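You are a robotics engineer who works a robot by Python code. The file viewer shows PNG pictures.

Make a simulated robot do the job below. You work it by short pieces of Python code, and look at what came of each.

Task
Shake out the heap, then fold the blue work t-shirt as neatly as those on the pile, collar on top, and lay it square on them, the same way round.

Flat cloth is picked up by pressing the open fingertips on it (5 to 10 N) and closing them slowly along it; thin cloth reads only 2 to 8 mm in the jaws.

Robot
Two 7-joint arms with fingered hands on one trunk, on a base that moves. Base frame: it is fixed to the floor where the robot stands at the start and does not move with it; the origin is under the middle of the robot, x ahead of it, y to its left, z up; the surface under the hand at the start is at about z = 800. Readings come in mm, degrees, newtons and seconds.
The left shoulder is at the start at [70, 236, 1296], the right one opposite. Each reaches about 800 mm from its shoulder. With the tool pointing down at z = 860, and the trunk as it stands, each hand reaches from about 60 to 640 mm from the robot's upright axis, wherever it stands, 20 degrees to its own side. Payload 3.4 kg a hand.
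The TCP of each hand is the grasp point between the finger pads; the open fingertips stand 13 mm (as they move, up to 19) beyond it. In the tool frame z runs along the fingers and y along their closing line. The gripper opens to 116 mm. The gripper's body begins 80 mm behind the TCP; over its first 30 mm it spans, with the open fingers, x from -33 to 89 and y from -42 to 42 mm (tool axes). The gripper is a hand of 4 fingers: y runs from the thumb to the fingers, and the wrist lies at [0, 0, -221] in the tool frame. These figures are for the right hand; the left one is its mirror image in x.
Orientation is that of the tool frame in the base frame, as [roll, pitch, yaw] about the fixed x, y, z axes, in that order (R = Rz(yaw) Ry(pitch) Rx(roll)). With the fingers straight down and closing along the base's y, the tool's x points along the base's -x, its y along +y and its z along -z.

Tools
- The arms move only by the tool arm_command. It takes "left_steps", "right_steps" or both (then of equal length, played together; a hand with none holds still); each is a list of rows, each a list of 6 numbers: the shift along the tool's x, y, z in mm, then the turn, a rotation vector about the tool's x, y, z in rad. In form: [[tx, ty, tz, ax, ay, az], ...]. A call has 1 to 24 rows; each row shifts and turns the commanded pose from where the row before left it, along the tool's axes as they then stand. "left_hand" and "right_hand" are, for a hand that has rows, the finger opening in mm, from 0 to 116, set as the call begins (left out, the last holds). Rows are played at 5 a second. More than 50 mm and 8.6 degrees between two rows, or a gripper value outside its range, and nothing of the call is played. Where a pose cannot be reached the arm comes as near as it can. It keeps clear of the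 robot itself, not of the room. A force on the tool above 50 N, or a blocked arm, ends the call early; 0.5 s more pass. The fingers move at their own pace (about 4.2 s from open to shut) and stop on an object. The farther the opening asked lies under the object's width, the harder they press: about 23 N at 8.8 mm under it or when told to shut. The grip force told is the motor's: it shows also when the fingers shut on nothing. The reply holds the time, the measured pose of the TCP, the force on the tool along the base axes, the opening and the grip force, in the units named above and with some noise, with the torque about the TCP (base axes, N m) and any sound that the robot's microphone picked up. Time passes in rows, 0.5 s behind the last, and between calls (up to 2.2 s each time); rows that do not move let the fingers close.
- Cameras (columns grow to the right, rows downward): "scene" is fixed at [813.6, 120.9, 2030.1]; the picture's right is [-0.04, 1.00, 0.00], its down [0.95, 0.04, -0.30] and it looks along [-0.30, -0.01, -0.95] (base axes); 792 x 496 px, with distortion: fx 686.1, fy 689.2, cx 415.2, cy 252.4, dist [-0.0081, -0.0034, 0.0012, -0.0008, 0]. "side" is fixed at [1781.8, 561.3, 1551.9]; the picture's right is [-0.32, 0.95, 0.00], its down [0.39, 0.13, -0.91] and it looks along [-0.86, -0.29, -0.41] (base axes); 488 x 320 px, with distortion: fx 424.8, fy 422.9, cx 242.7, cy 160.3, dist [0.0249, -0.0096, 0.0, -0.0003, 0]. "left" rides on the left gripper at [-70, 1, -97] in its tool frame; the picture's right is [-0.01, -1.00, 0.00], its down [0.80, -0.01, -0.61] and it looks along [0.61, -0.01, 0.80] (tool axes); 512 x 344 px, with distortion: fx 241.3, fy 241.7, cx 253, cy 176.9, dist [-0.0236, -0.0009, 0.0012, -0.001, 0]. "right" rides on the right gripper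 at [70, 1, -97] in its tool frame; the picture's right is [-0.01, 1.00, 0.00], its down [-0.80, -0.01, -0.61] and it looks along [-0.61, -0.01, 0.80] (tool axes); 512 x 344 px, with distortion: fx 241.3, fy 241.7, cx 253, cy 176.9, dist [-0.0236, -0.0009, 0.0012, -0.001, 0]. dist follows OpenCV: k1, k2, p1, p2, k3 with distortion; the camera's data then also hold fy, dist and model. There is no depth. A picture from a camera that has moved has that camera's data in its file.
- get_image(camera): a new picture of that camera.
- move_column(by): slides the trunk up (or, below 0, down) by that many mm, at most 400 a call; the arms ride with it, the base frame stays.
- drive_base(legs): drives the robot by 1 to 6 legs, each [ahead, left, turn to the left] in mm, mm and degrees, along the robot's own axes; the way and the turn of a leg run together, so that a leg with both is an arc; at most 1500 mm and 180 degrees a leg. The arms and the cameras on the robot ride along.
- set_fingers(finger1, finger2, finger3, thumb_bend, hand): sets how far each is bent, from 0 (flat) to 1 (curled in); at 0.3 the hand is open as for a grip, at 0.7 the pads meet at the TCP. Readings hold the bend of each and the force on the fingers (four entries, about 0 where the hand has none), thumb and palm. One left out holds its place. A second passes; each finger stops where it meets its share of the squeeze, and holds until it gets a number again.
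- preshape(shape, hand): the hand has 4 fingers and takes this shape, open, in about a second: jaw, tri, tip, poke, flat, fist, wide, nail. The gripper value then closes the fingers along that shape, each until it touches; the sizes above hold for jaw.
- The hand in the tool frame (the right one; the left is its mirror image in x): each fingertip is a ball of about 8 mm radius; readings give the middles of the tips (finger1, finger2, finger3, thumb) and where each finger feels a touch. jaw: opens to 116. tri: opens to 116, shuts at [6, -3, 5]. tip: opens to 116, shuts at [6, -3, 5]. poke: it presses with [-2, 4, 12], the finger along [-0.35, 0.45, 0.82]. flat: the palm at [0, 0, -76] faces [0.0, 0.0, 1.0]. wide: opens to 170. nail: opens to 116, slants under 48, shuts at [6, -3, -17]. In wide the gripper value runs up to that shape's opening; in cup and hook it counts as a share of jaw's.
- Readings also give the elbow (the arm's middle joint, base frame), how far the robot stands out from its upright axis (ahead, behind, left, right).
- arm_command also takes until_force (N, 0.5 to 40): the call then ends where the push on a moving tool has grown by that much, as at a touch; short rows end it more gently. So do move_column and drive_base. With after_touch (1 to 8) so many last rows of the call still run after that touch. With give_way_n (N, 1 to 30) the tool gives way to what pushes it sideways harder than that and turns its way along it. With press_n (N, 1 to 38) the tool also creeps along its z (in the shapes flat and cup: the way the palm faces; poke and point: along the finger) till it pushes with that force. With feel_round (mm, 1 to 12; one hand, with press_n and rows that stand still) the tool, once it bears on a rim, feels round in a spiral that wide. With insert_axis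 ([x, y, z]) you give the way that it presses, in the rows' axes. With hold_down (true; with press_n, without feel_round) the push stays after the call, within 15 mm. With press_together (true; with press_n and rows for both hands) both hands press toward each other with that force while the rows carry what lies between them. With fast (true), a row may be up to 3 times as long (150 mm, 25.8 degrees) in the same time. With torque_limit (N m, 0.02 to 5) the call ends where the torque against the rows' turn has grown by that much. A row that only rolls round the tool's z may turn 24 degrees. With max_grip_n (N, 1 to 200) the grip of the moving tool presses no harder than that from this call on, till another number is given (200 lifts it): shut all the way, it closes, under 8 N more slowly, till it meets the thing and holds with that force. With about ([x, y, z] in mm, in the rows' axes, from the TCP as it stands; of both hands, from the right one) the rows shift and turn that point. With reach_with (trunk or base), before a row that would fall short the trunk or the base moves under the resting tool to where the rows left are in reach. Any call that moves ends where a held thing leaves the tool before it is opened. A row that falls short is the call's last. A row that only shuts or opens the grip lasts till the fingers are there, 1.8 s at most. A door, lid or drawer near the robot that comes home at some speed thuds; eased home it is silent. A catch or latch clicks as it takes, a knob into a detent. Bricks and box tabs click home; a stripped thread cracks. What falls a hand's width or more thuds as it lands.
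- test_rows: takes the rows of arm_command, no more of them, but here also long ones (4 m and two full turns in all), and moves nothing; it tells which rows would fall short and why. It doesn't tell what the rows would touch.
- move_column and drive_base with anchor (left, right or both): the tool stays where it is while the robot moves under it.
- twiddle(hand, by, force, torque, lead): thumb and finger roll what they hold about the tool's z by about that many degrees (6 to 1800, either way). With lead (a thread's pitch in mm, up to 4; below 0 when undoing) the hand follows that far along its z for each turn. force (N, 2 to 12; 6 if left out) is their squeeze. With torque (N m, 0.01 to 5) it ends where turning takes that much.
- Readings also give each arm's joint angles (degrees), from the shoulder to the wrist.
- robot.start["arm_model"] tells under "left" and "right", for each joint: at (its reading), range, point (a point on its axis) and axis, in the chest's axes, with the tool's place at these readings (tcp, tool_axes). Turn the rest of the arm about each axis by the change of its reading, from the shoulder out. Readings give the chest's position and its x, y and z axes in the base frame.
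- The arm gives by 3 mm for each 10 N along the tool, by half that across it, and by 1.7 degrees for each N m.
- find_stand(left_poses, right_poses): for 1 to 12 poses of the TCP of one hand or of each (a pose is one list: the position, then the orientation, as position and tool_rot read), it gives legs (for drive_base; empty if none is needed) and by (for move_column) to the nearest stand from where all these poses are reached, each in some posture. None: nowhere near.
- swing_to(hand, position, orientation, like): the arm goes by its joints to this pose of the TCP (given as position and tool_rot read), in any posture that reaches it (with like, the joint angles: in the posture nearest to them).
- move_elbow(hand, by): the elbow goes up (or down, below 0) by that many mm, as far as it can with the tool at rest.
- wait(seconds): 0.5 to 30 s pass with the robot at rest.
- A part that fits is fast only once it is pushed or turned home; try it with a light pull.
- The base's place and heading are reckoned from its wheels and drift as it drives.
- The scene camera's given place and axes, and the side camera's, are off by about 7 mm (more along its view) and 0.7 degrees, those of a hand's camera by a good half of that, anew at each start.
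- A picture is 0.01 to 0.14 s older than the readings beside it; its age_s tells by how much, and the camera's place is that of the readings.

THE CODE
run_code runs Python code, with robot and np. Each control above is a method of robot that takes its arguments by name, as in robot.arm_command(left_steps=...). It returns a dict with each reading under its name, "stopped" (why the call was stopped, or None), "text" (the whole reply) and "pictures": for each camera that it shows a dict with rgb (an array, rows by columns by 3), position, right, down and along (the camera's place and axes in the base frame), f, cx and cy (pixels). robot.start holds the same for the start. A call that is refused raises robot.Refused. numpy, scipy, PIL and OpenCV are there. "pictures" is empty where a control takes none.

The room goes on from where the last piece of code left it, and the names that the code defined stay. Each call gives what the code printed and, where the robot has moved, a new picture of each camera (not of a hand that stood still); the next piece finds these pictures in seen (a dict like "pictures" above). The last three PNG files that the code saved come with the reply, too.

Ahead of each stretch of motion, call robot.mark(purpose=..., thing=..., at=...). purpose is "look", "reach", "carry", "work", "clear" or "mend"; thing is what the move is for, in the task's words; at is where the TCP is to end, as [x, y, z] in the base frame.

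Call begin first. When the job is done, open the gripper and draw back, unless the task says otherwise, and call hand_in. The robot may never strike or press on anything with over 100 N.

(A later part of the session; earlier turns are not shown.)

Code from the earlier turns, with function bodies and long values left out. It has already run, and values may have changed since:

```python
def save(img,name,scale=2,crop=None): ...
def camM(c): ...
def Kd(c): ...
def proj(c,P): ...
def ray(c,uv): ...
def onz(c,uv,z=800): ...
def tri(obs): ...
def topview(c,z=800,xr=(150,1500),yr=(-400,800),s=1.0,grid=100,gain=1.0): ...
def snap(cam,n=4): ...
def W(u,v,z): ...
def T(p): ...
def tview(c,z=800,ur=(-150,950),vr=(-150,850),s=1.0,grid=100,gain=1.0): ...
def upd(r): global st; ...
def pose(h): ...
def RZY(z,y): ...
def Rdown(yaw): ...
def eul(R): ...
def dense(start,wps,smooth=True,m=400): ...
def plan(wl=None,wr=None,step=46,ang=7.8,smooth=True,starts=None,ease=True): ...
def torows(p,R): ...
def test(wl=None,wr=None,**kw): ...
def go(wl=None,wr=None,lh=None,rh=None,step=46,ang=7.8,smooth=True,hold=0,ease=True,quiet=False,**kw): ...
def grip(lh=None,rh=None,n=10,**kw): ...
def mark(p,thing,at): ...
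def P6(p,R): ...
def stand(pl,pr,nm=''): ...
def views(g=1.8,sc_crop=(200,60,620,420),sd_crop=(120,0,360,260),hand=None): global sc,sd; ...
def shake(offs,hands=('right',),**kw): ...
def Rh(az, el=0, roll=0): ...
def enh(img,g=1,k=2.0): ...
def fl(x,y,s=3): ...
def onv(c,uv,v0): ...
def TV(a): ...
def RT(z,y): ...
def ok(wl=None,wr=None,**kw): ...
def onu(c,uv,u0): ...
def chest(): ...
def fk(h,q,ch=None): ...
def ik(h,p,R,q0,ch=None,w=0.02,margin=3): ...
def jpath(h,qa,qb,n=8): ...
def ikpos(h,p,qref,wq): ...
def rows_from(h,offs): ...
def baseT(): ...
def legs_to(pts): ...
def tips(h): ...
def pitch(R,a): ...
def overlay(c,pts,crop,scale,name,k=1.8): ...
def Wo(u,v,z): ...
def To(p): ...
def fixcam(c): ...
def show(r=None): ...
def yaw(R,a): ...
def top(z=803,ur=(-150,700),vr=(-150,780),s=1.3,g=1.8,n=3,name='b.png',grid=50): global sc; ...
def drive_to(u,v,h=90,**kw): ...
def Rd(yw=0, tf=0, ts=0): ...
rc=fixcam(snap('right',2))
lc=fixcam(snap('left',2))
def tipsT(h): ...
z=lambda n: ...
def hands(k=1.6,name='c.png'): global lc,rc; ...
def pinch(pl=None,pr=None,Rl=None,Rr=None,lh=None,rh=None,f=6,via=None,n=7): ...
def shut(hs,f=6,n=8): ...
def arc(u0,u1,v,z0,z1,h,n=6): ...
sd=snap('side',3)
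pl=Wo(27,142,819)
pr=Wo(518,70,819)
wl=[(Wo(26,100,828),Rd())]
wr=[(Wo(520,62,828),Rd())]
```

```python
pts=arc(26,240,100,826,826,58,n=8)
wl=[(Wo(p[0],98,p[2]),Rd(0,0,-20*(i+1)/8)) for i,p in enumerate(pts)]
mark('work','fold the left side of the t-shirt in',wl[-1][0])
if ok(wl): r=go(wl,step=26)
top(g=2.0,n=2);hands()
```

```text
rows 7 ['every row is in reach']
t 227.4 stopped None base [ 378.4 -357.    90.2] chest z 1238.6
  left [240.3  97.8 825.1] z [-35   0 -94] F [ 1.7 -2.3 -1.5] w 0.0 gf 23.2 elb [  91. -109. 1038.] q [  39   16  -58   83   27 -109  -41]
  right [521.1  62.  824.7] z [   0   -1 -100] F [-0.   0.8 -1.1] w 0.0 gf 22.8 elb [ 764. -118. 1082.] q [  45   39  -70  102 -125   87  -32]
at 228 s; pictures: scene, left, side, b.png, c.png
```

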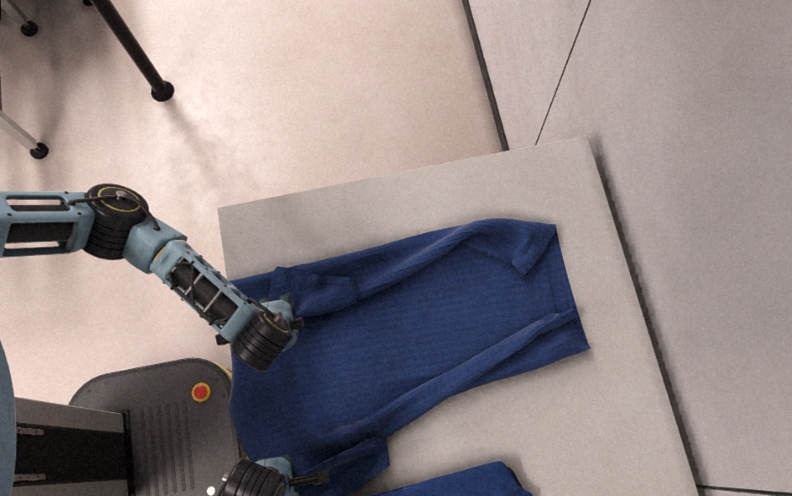

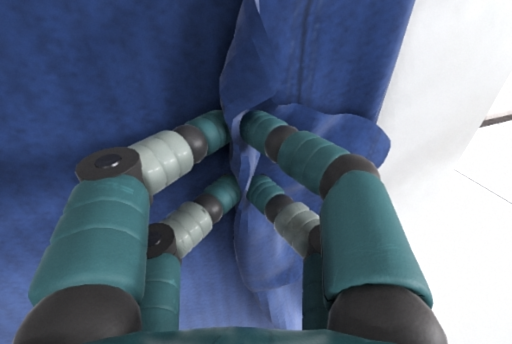

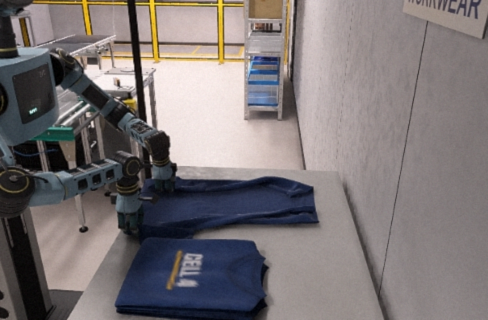

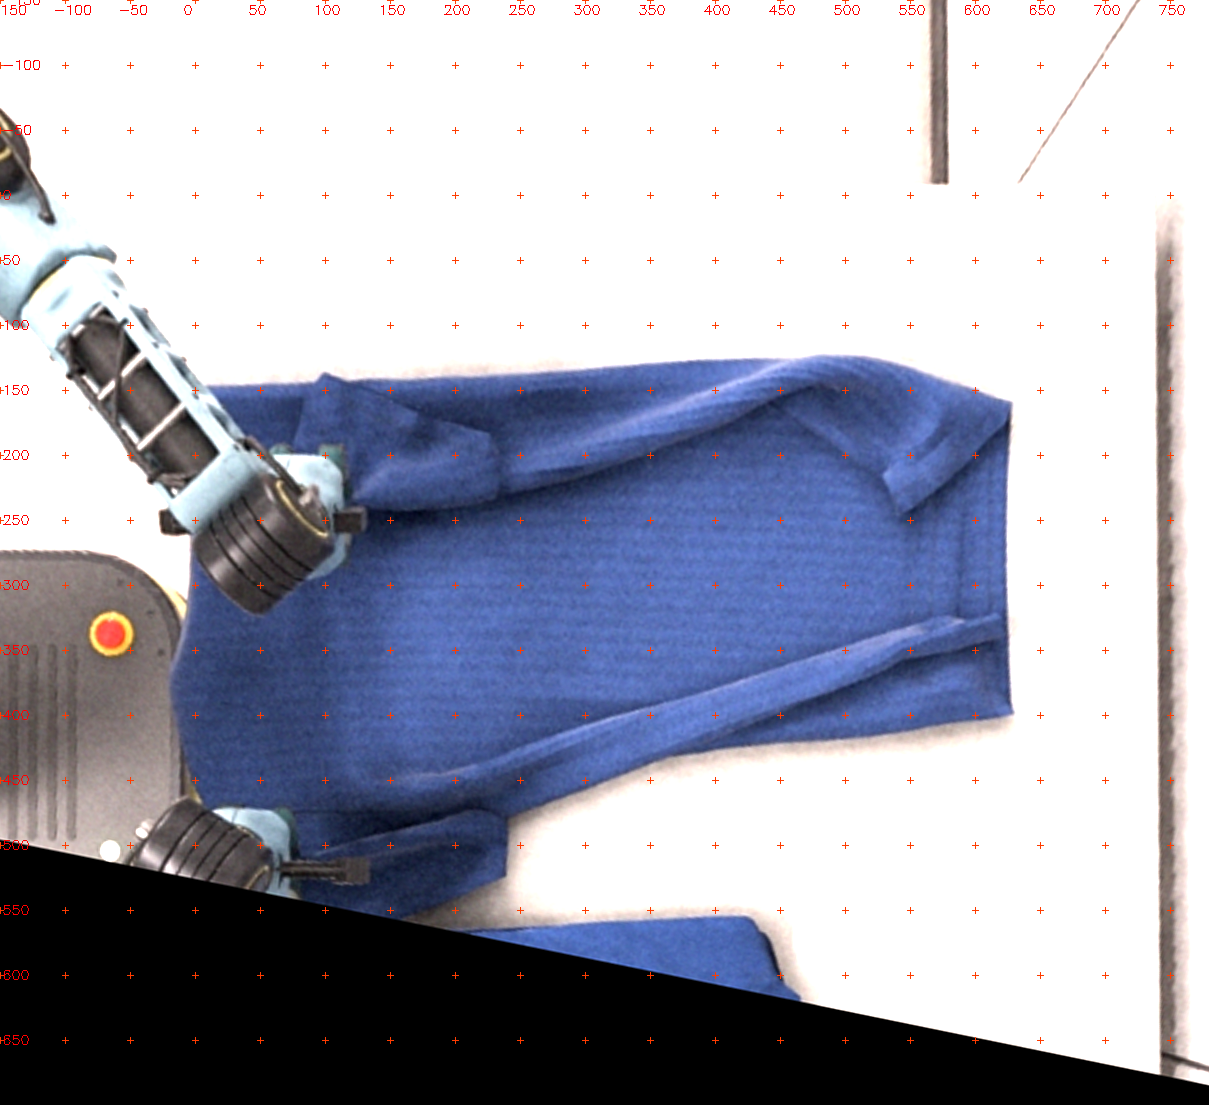

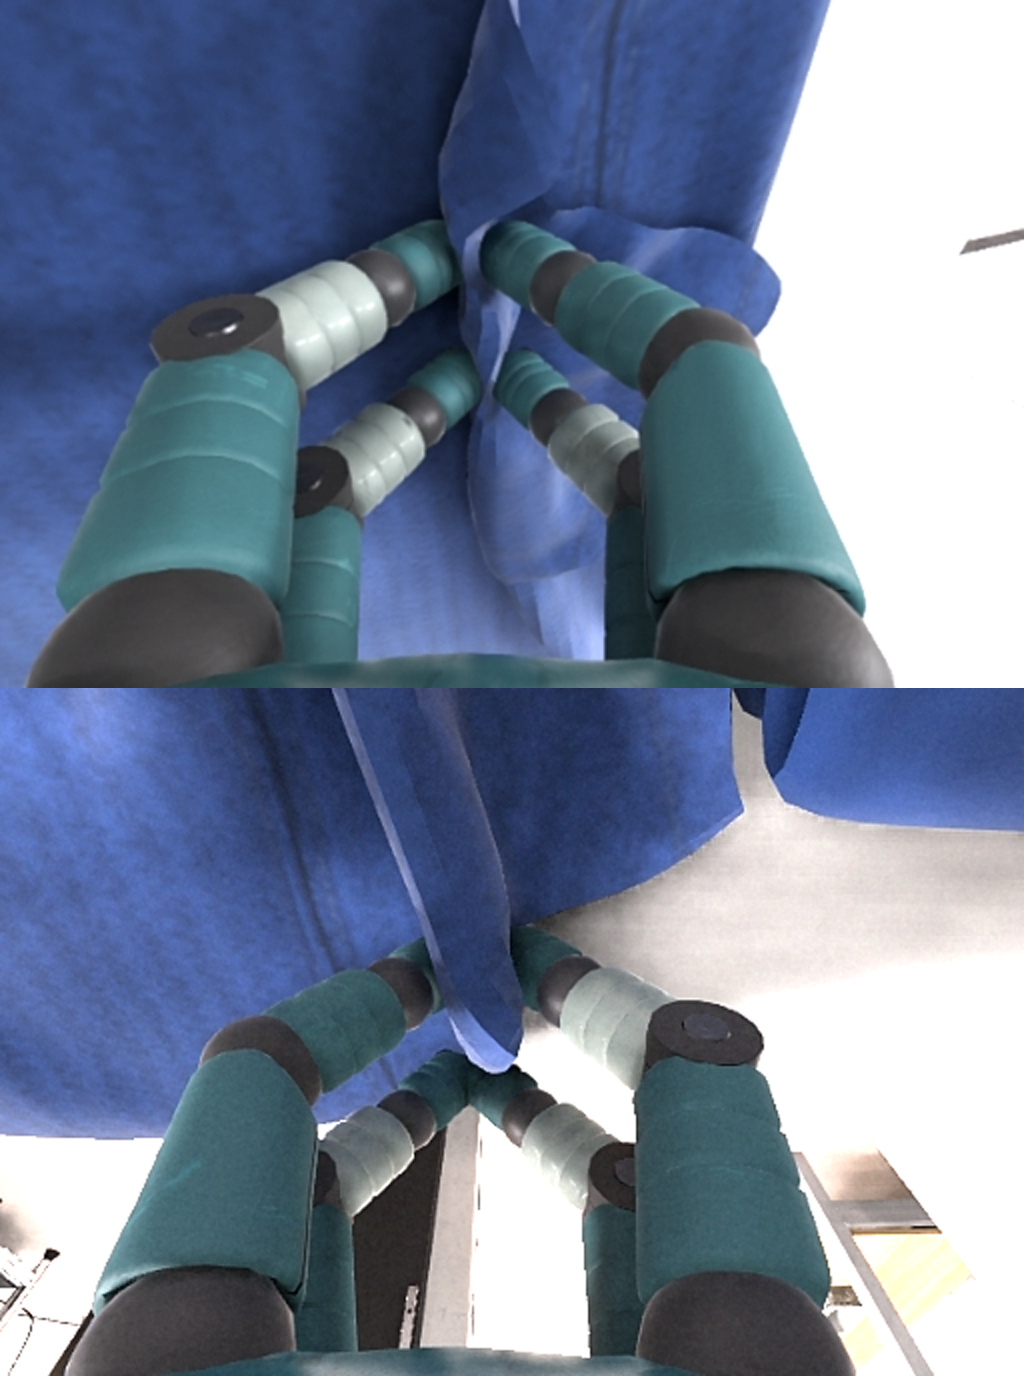

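```python
mark('clear','left sleeve of the t-shirt',Wo(60,200,930))
r=grip(lh=24,n=4)
wl=[(Wo(250,98,865),Rd(0,0,-15)),(Wo(200,120,915),Rd(0,0,-5)),(Wo(60,190,930),Rd(0,8,0))]
if ok(wl): r=go(wl,quiet=True)
pts=arc(521,330,62,826,826,52,n=8)
wr=[(Wo(p[0],60,p[2]),Rd(0,0,14*(i+1)/8)) for i,p in enumerate(pts)]
mark('work','fold the right side of the t-shirt in',wr[-1][0])
if ok(None,wr): r=go(None,wr,step=26)
top(g=2.0,n=2);hands()
```

```text
t 229.1 stopped None base [ 378.5 -357.1   90.2] chest z 1238.6
  left [240.6  97.9 824.7] z [-35   0 -94] F [ 1.8 -3.  -2. ] w 24.6 gf 0.0 elb [  91. -109. 1038.] q [  39   16  -58   83   27 -109  -41]
  right [521.2  62.  824.6] z [   0   -1 -100] F [ 0.3  0.8 -1.2] w 0.0 gf 22.9 elb [ 764. -118. 1082.] q [  45   39  -70  102 -125   87  -32]
rows 8 ['every row is in reach']
rows 7 ['every row is in reach']
t 234.4 stopped None base [ 378.5 -357.1   90.2] chest z 1239.0
  left [ 59.3 190.3 929. ] z [  0  14 -99] F [ 3.1 -2.4  0.3] w 24.6 gf 0.0 elb [ -40. -129. 1112.] q [ 46  46 -42  86  56 -93 -66]
  right [329.2  60.6 826.2] z [ 24   1 -97] F [ 0.4  0.7 -1.6] w 0.0 gf 22.9 elb [ 553.  -66. 1088.] q [  55   -7  -82   64 -132   97  -20]
at 234 s; pictures: scene, right, left, side, b.png, c.png
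```

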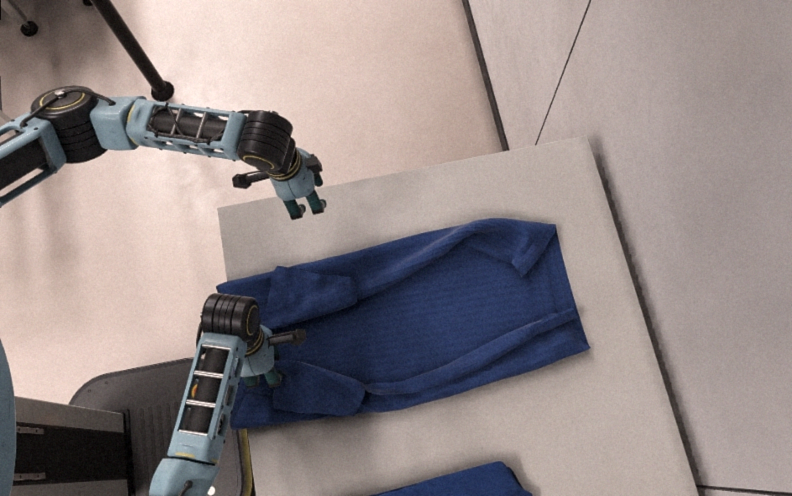

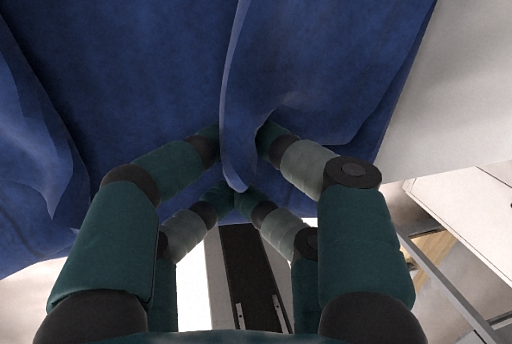

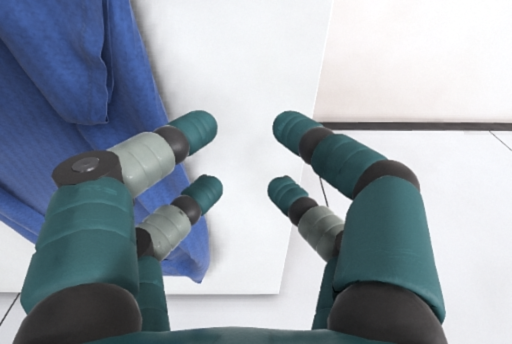

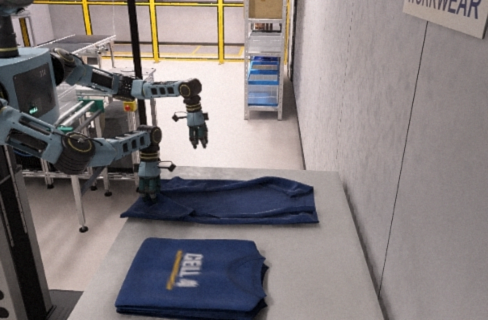

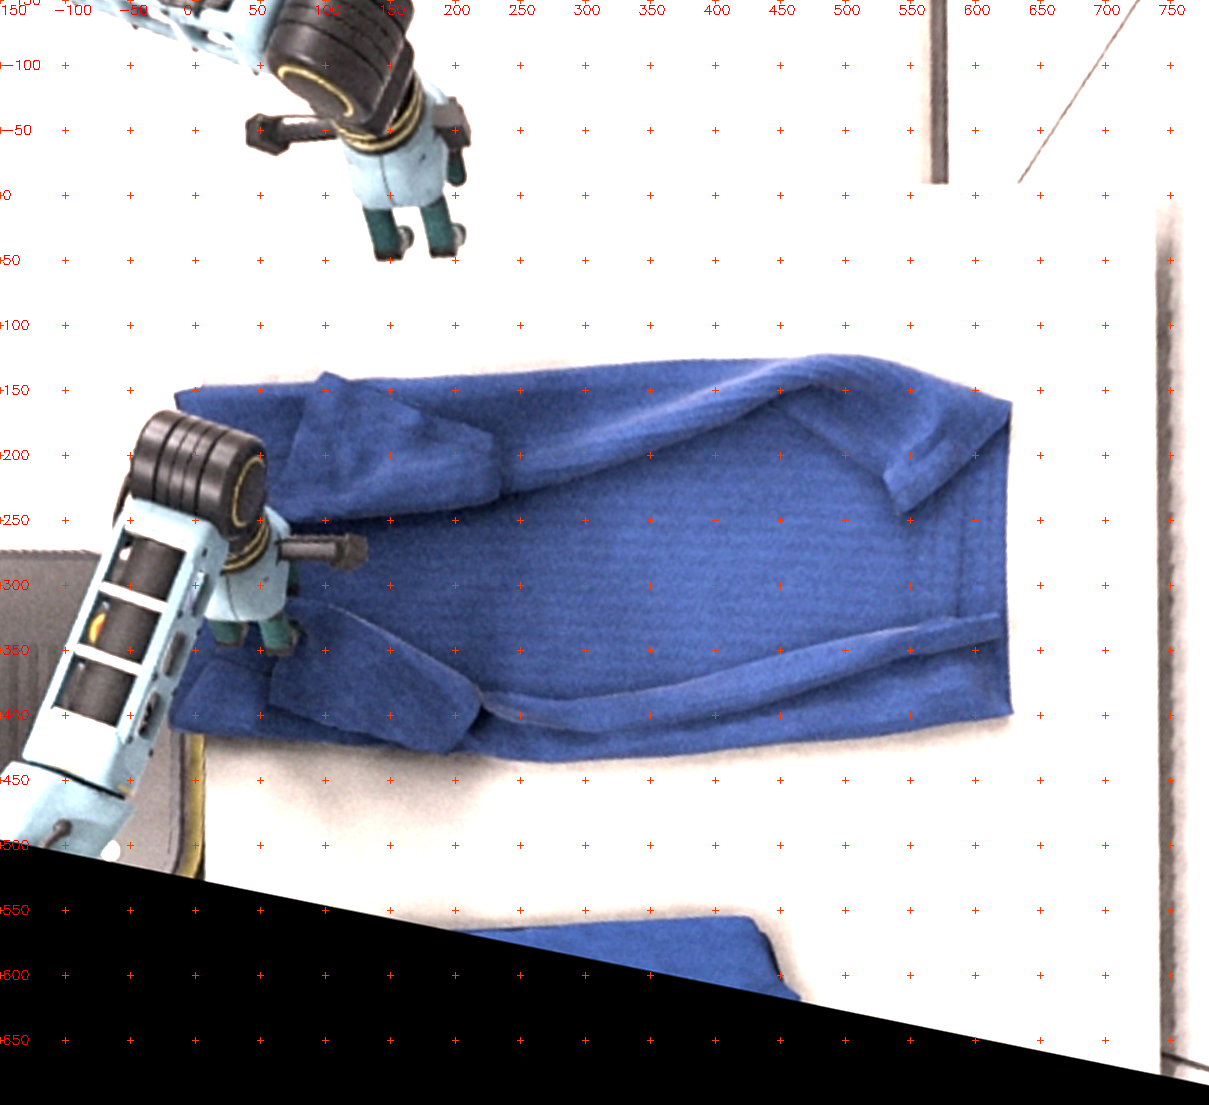

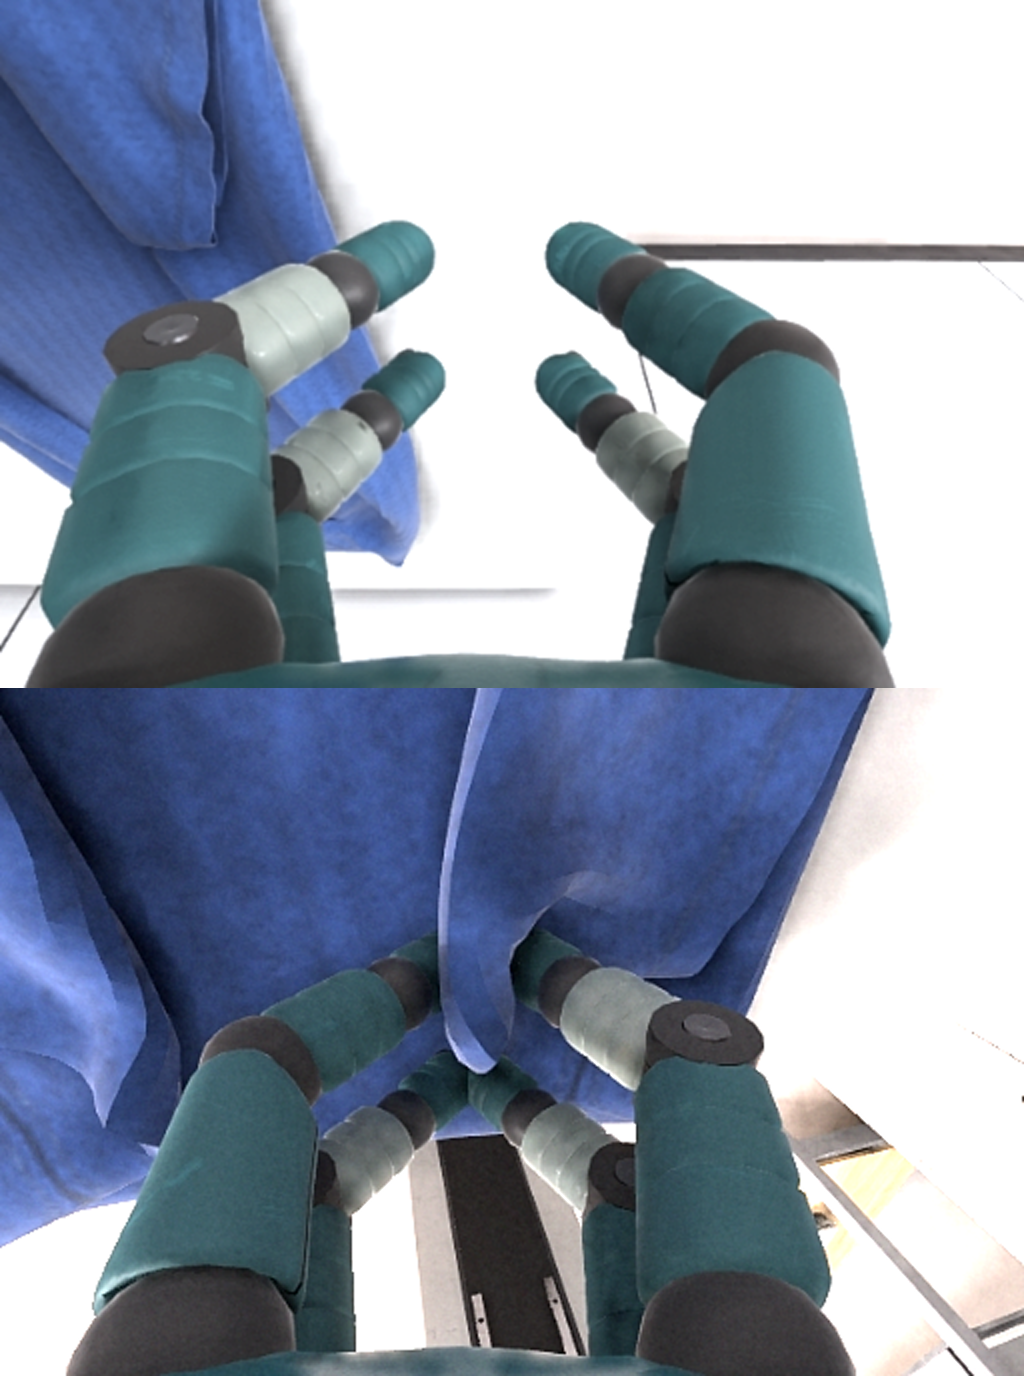

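```python
mark('clear','right sleeve of the t-shirt',Wo(420,30,905))
r=grip(rh=30,n=4)
wr=[(Wo(322,58,870),Rd(0,0,10)),(Wo(420,20,905),Rd(0,0,0))]
if ok(None,wr): r=go(None,wr,quiet=True)
mark('reach','side flaps of the t-shirt',Wo(420,305,905))
r=drive_to(380,-75,90.2)
top(g=2.0,n=2);hands()
sd=snap('side',3);save(enh(sd['rgb'],1,2.2),'a.png',7,(95,135,335,260))
```

```text
t 235.9 stopped None base [ 378.5 -357.1   90.2] chest z 1239.0
  left [ 59.1 190.3 929. ] z [  0  14 -99] F [ 3.3 -2.4  0.3] w 24.6 gf 0.2 elb [ -41. -128. 1112.] q [ 46  46 -42  86  56 -93 -66]
  right [329.4  60.6 826.1] z [ 24   1 -97] F [ 0.2  0.5 -1.8] w 30.4 gf 0.0 elb [ 554.  -66. 1088.] q [  55   -7  -82   64 -132   97  -20]
rows 5 ['every row is in reach']
t 239.8 stopped None base [379.8 -71.4  90.5] chest z 1237.9
  left [ 57.9 475.9 928.8] z [  0  13 -99] F [ 2.7 -2.2 -0.2] w 24.6 gf 0.0 elb [ -42.  154. 1112.] q [ 46  46 -41  86  57 -93 -66]
  right [419.3 306.3 904.9] z [   0   -1 -100] F [ 0.   1.  -1.2] w 30.4 gf 0.1 elb [ 708.  210. 1088.] q [  53   26  -72  111 -122  100  -13]
at 240 s; pictures: scene, right, left, side, b.png, c.png, a.png
```

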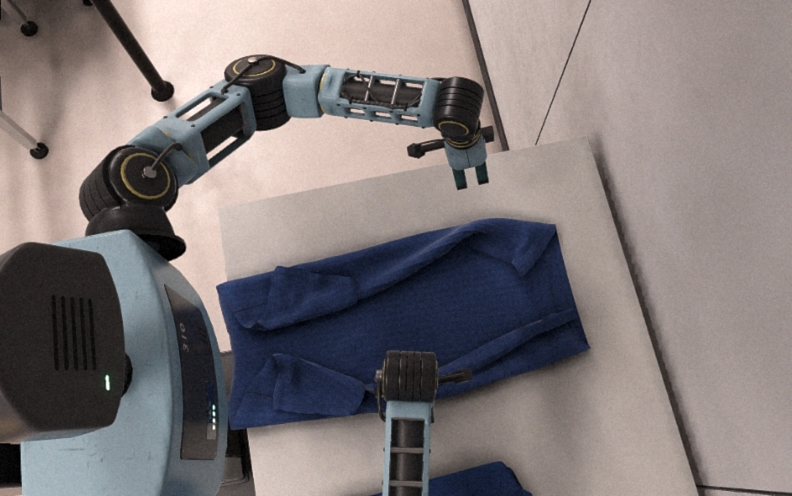

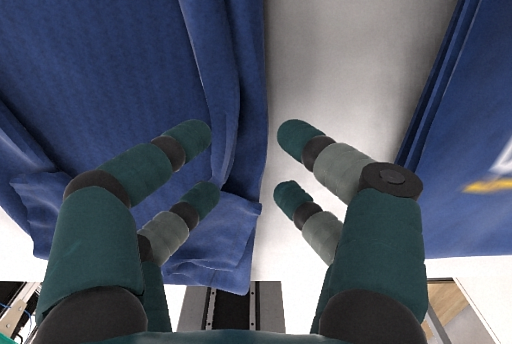

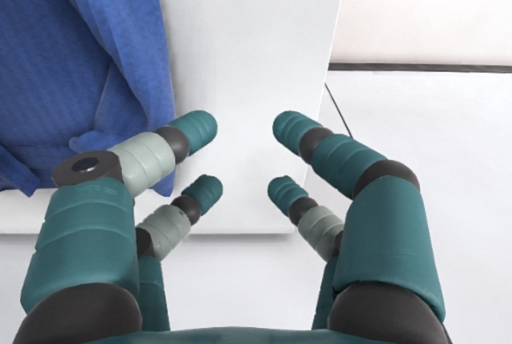

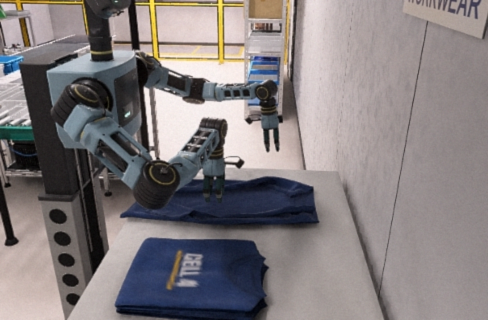

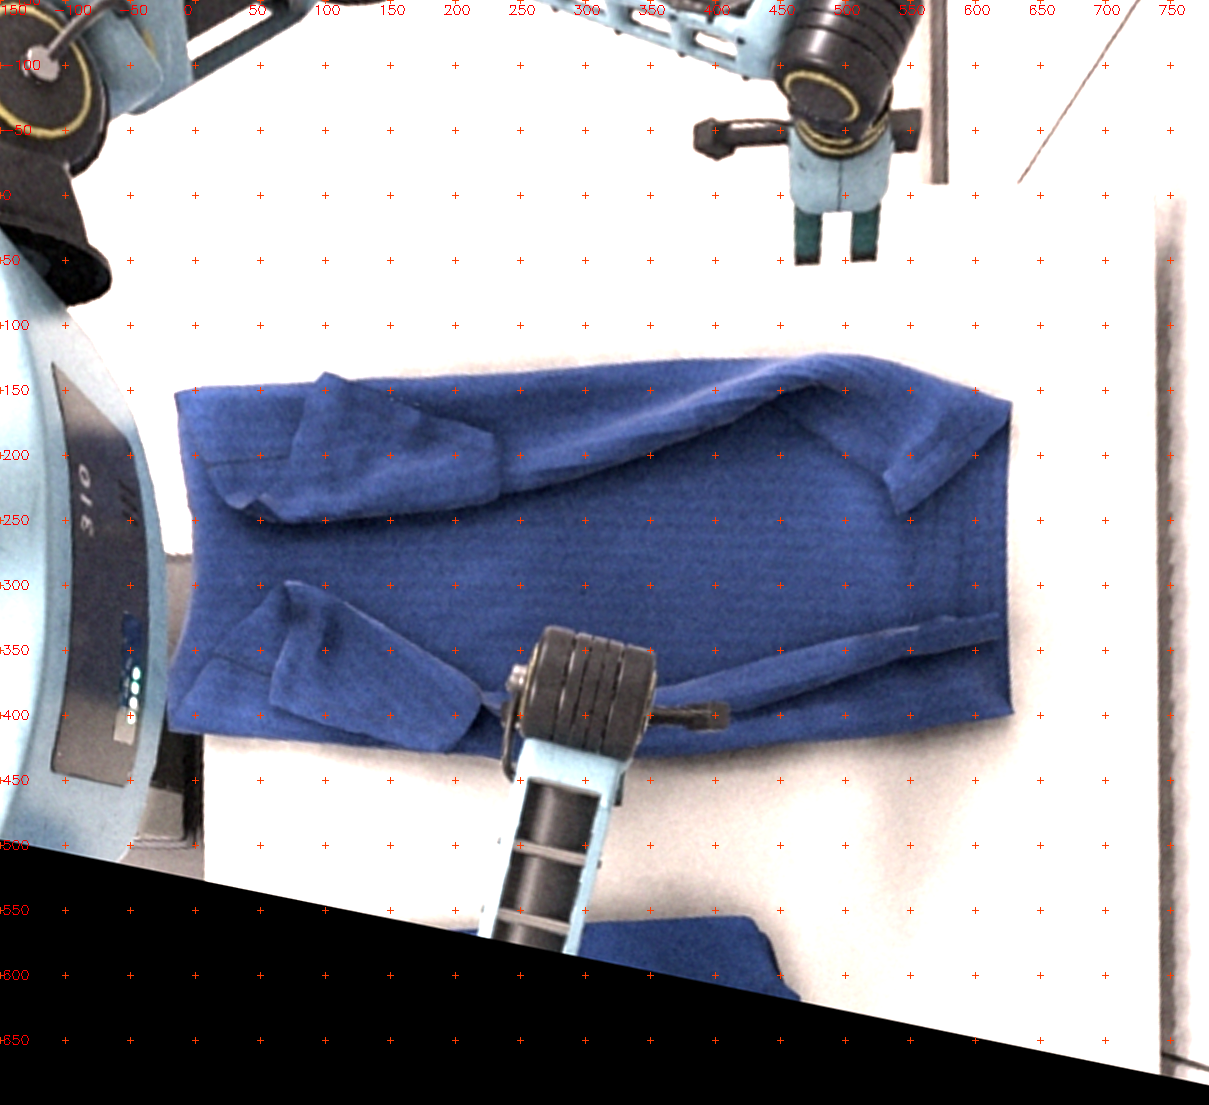

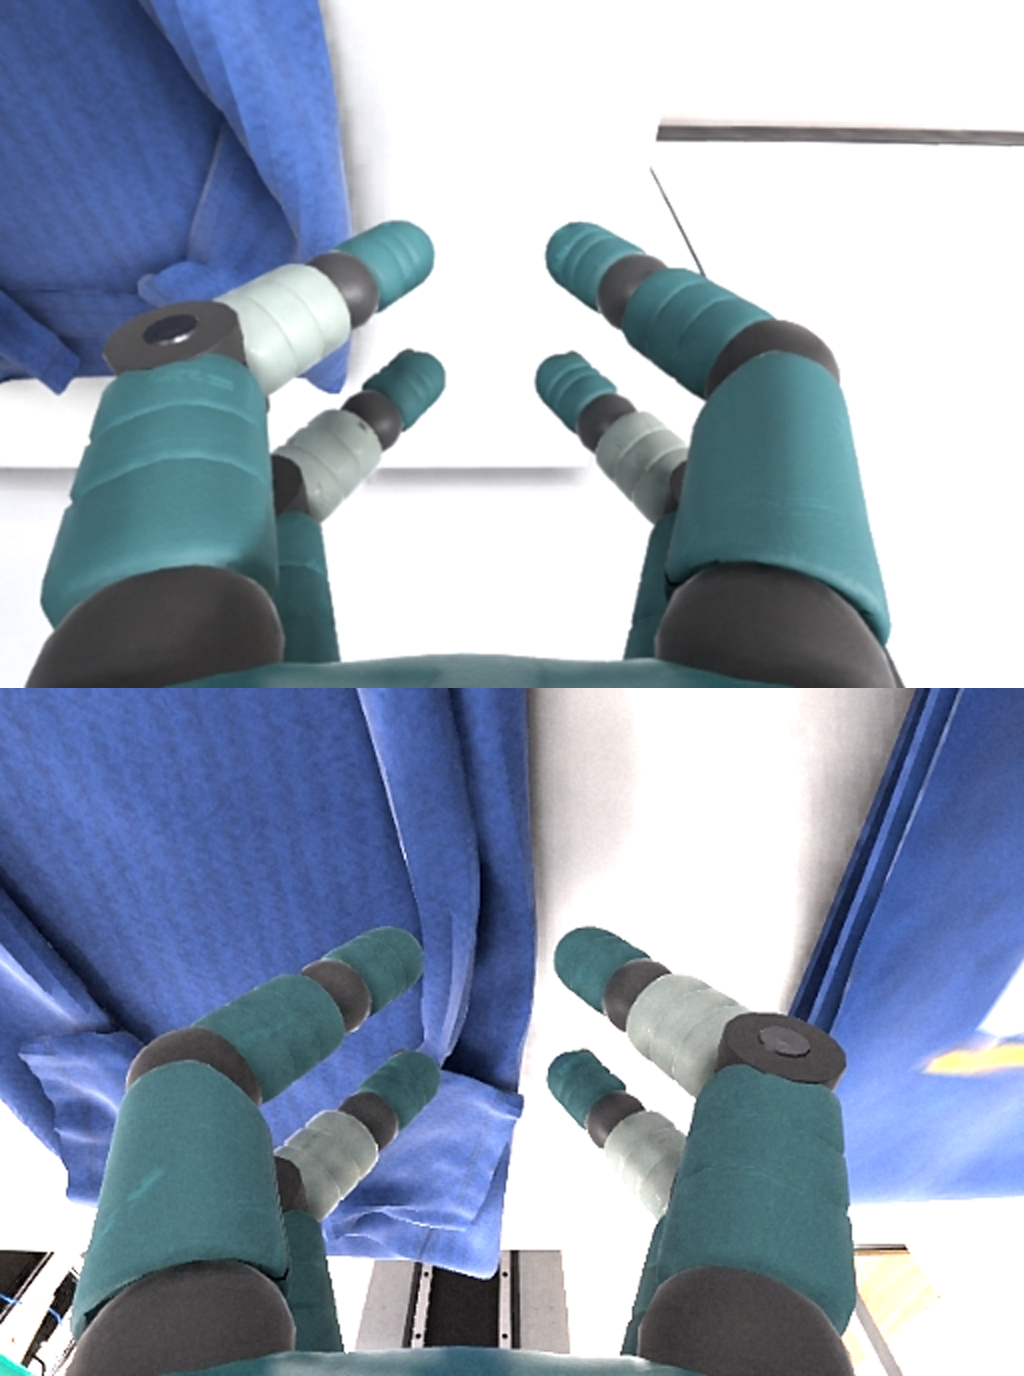

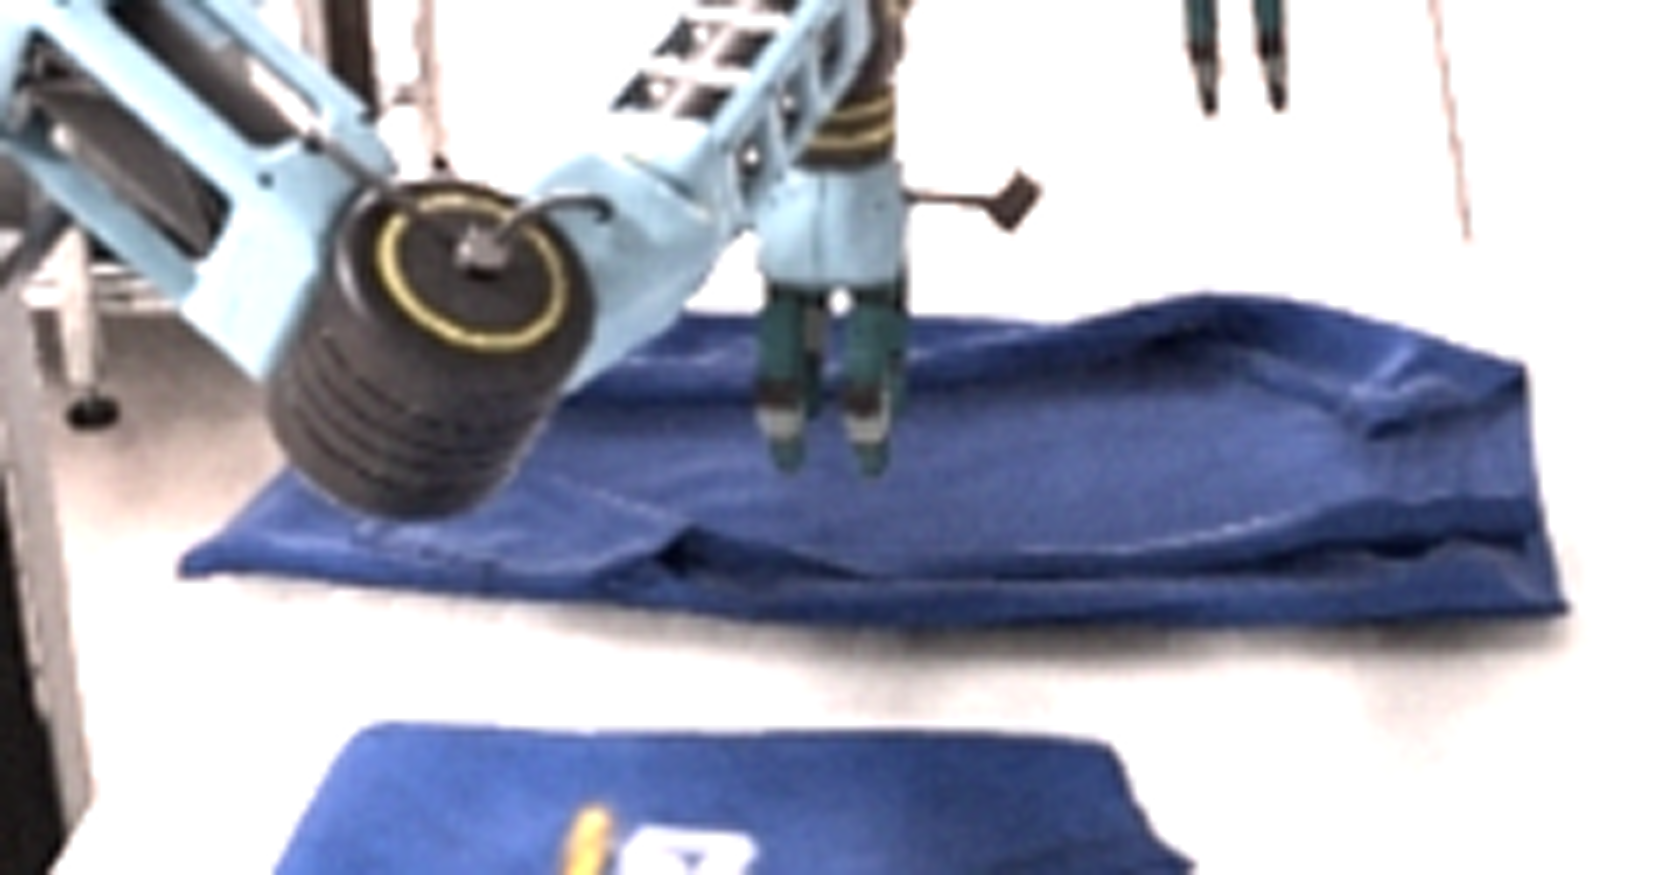

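```python
print(T(onz(rc,[[213,135],[236,135],[266,135]],812)), T(onz(lc,[[125,75],[172,75]],820)))
pl=Wo(155,432,825);pr=Wo(398,287,821)
wl=[(pl+[0,0,50],Rd()),(pl,Rd())];wr=[(pr+[0,0,45],Rd()),(pr,Rd())]
mark('reach','side flaps of the t-shirt',pr)
if ok(wl,wr):
    r=go(wl,wr,lh=52,rh=34)
    hands()
```

```text
[[383.6 276.4 812. ]
 [403.8 276.2 812. ]
 [430.  276.  812. ]] [[162.9 473.9 820. ]
 [124.4 473.6 820. ]]
rows 5 ['every row is in reach']
t 242.1 stopped None base [379.8 -71.8  90.5] chest z 1237.9
  left [155.4 431.2 825.9] z [   0    0 -100] F [ 2.6 -2.1  0.3] w 51.7 gf 0.0 elb [   9.  162. 1067.] q [ 40  34 -50  82  50 -90 -57]
  right [398.6 285.8 821.8] z [   0    0 -100] F [-0.   0.8 -0.7] w 33.9 gf 0.0 elb [ 691.  194. 1061.] q [  47   22  -81  103 -131   90  -13]
at 242 s; pictures: scene, right, left, side, c.png
```

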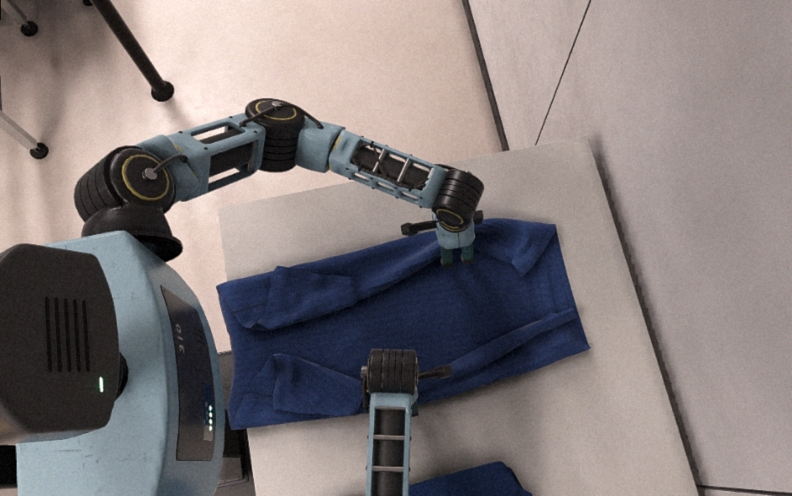

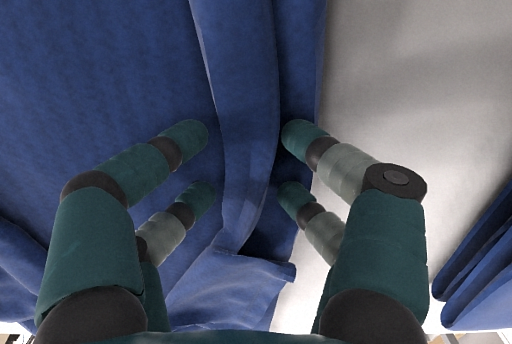

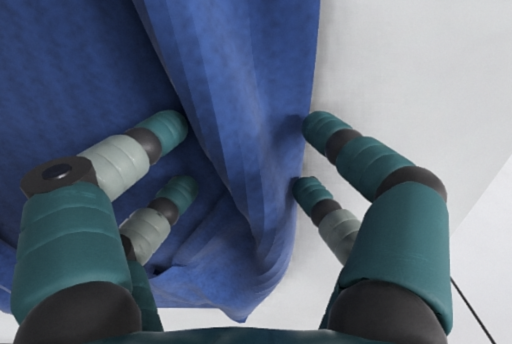

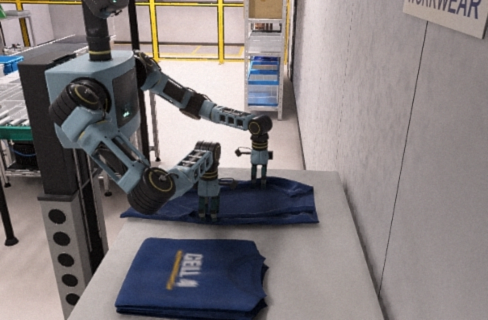

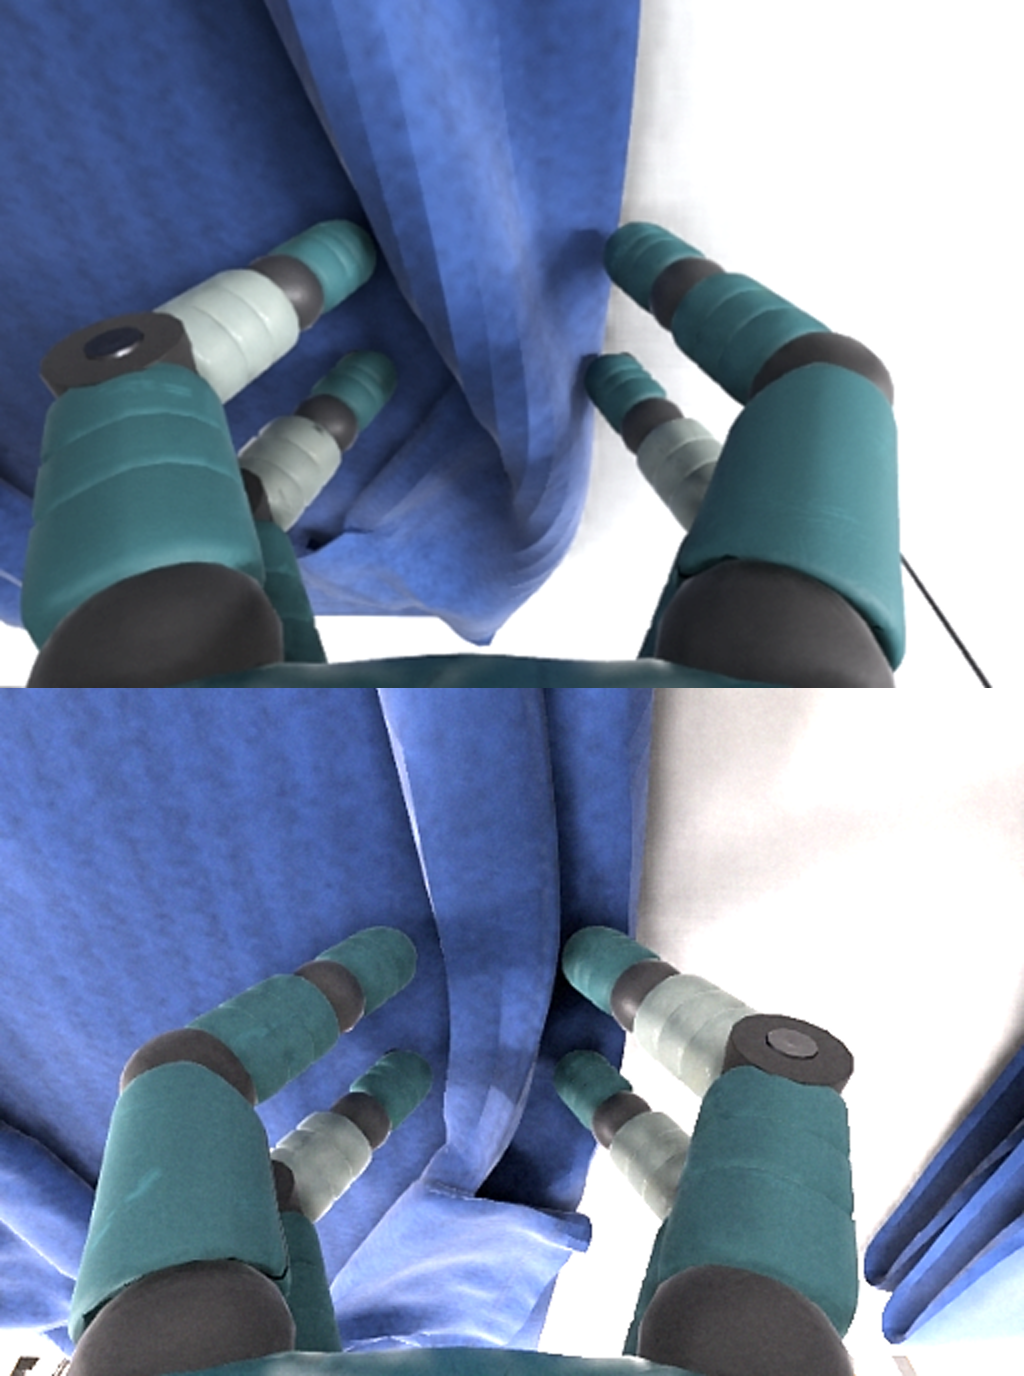

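```python
r=grip(lh=0,rh=0,n=7)
wl=[(Wo(175,432,830),Rd(0,0,-5)),(Wo(204,436,826),Rd(0,0,-12))];wr=[(Wo(380,286,828),Rd(0,0,5)),(Wo(356,284,825),Rd(0,0,10))]
mark('work','fold the sides of the t-shirt in',wr[-1][0])
if ok(wl,wr): r=go(wl,wr,step=18)
top(g=2.0,n=2);hands()
```

```text
t 245.9 stopped None base [379.7 -71.8  90.5] chest z 1237.9
  left [155.6 431.4 826.2] z [   0    0 -100] F [ 3.  -2.5  0.5] w 0.0 gf 22.8 elb [   9.  162. 1067.] q [ 40  34 -50  82  50 -90 -57]
  right [398.6 285.8 822. ] z [   0    0 -100] F [-0.3  0.8 -0.5] w 0.0 gf 22.7 elb [ 691.  194. 1061.] q [  47   22  -80  103 -131   90  -13]
rows 2 ['every row is in reach']
t 247.5 stopped None base [379.7 -71.8  90.5] chest z 1237.9
  left [203.7 435.3 825.9] z [-20   0 -98] F [ 1.6 -2.3 -0.2] w 0.0 gf 23.3 elb [  63.  193. 1066.] q [ 46  22 -59  76  40 -97 -48]
  right [356.5 283.9 824.7] z [ 18   0 -98] F [ 0.4  0.8 -1.5] w 0.0 gf 22.9 elb [ 613.  212. 1065.] q [  50    6  -85   88 -131  100   -9]
at 247 s; pictures: scene, right, left, side, b.png, c.png
```

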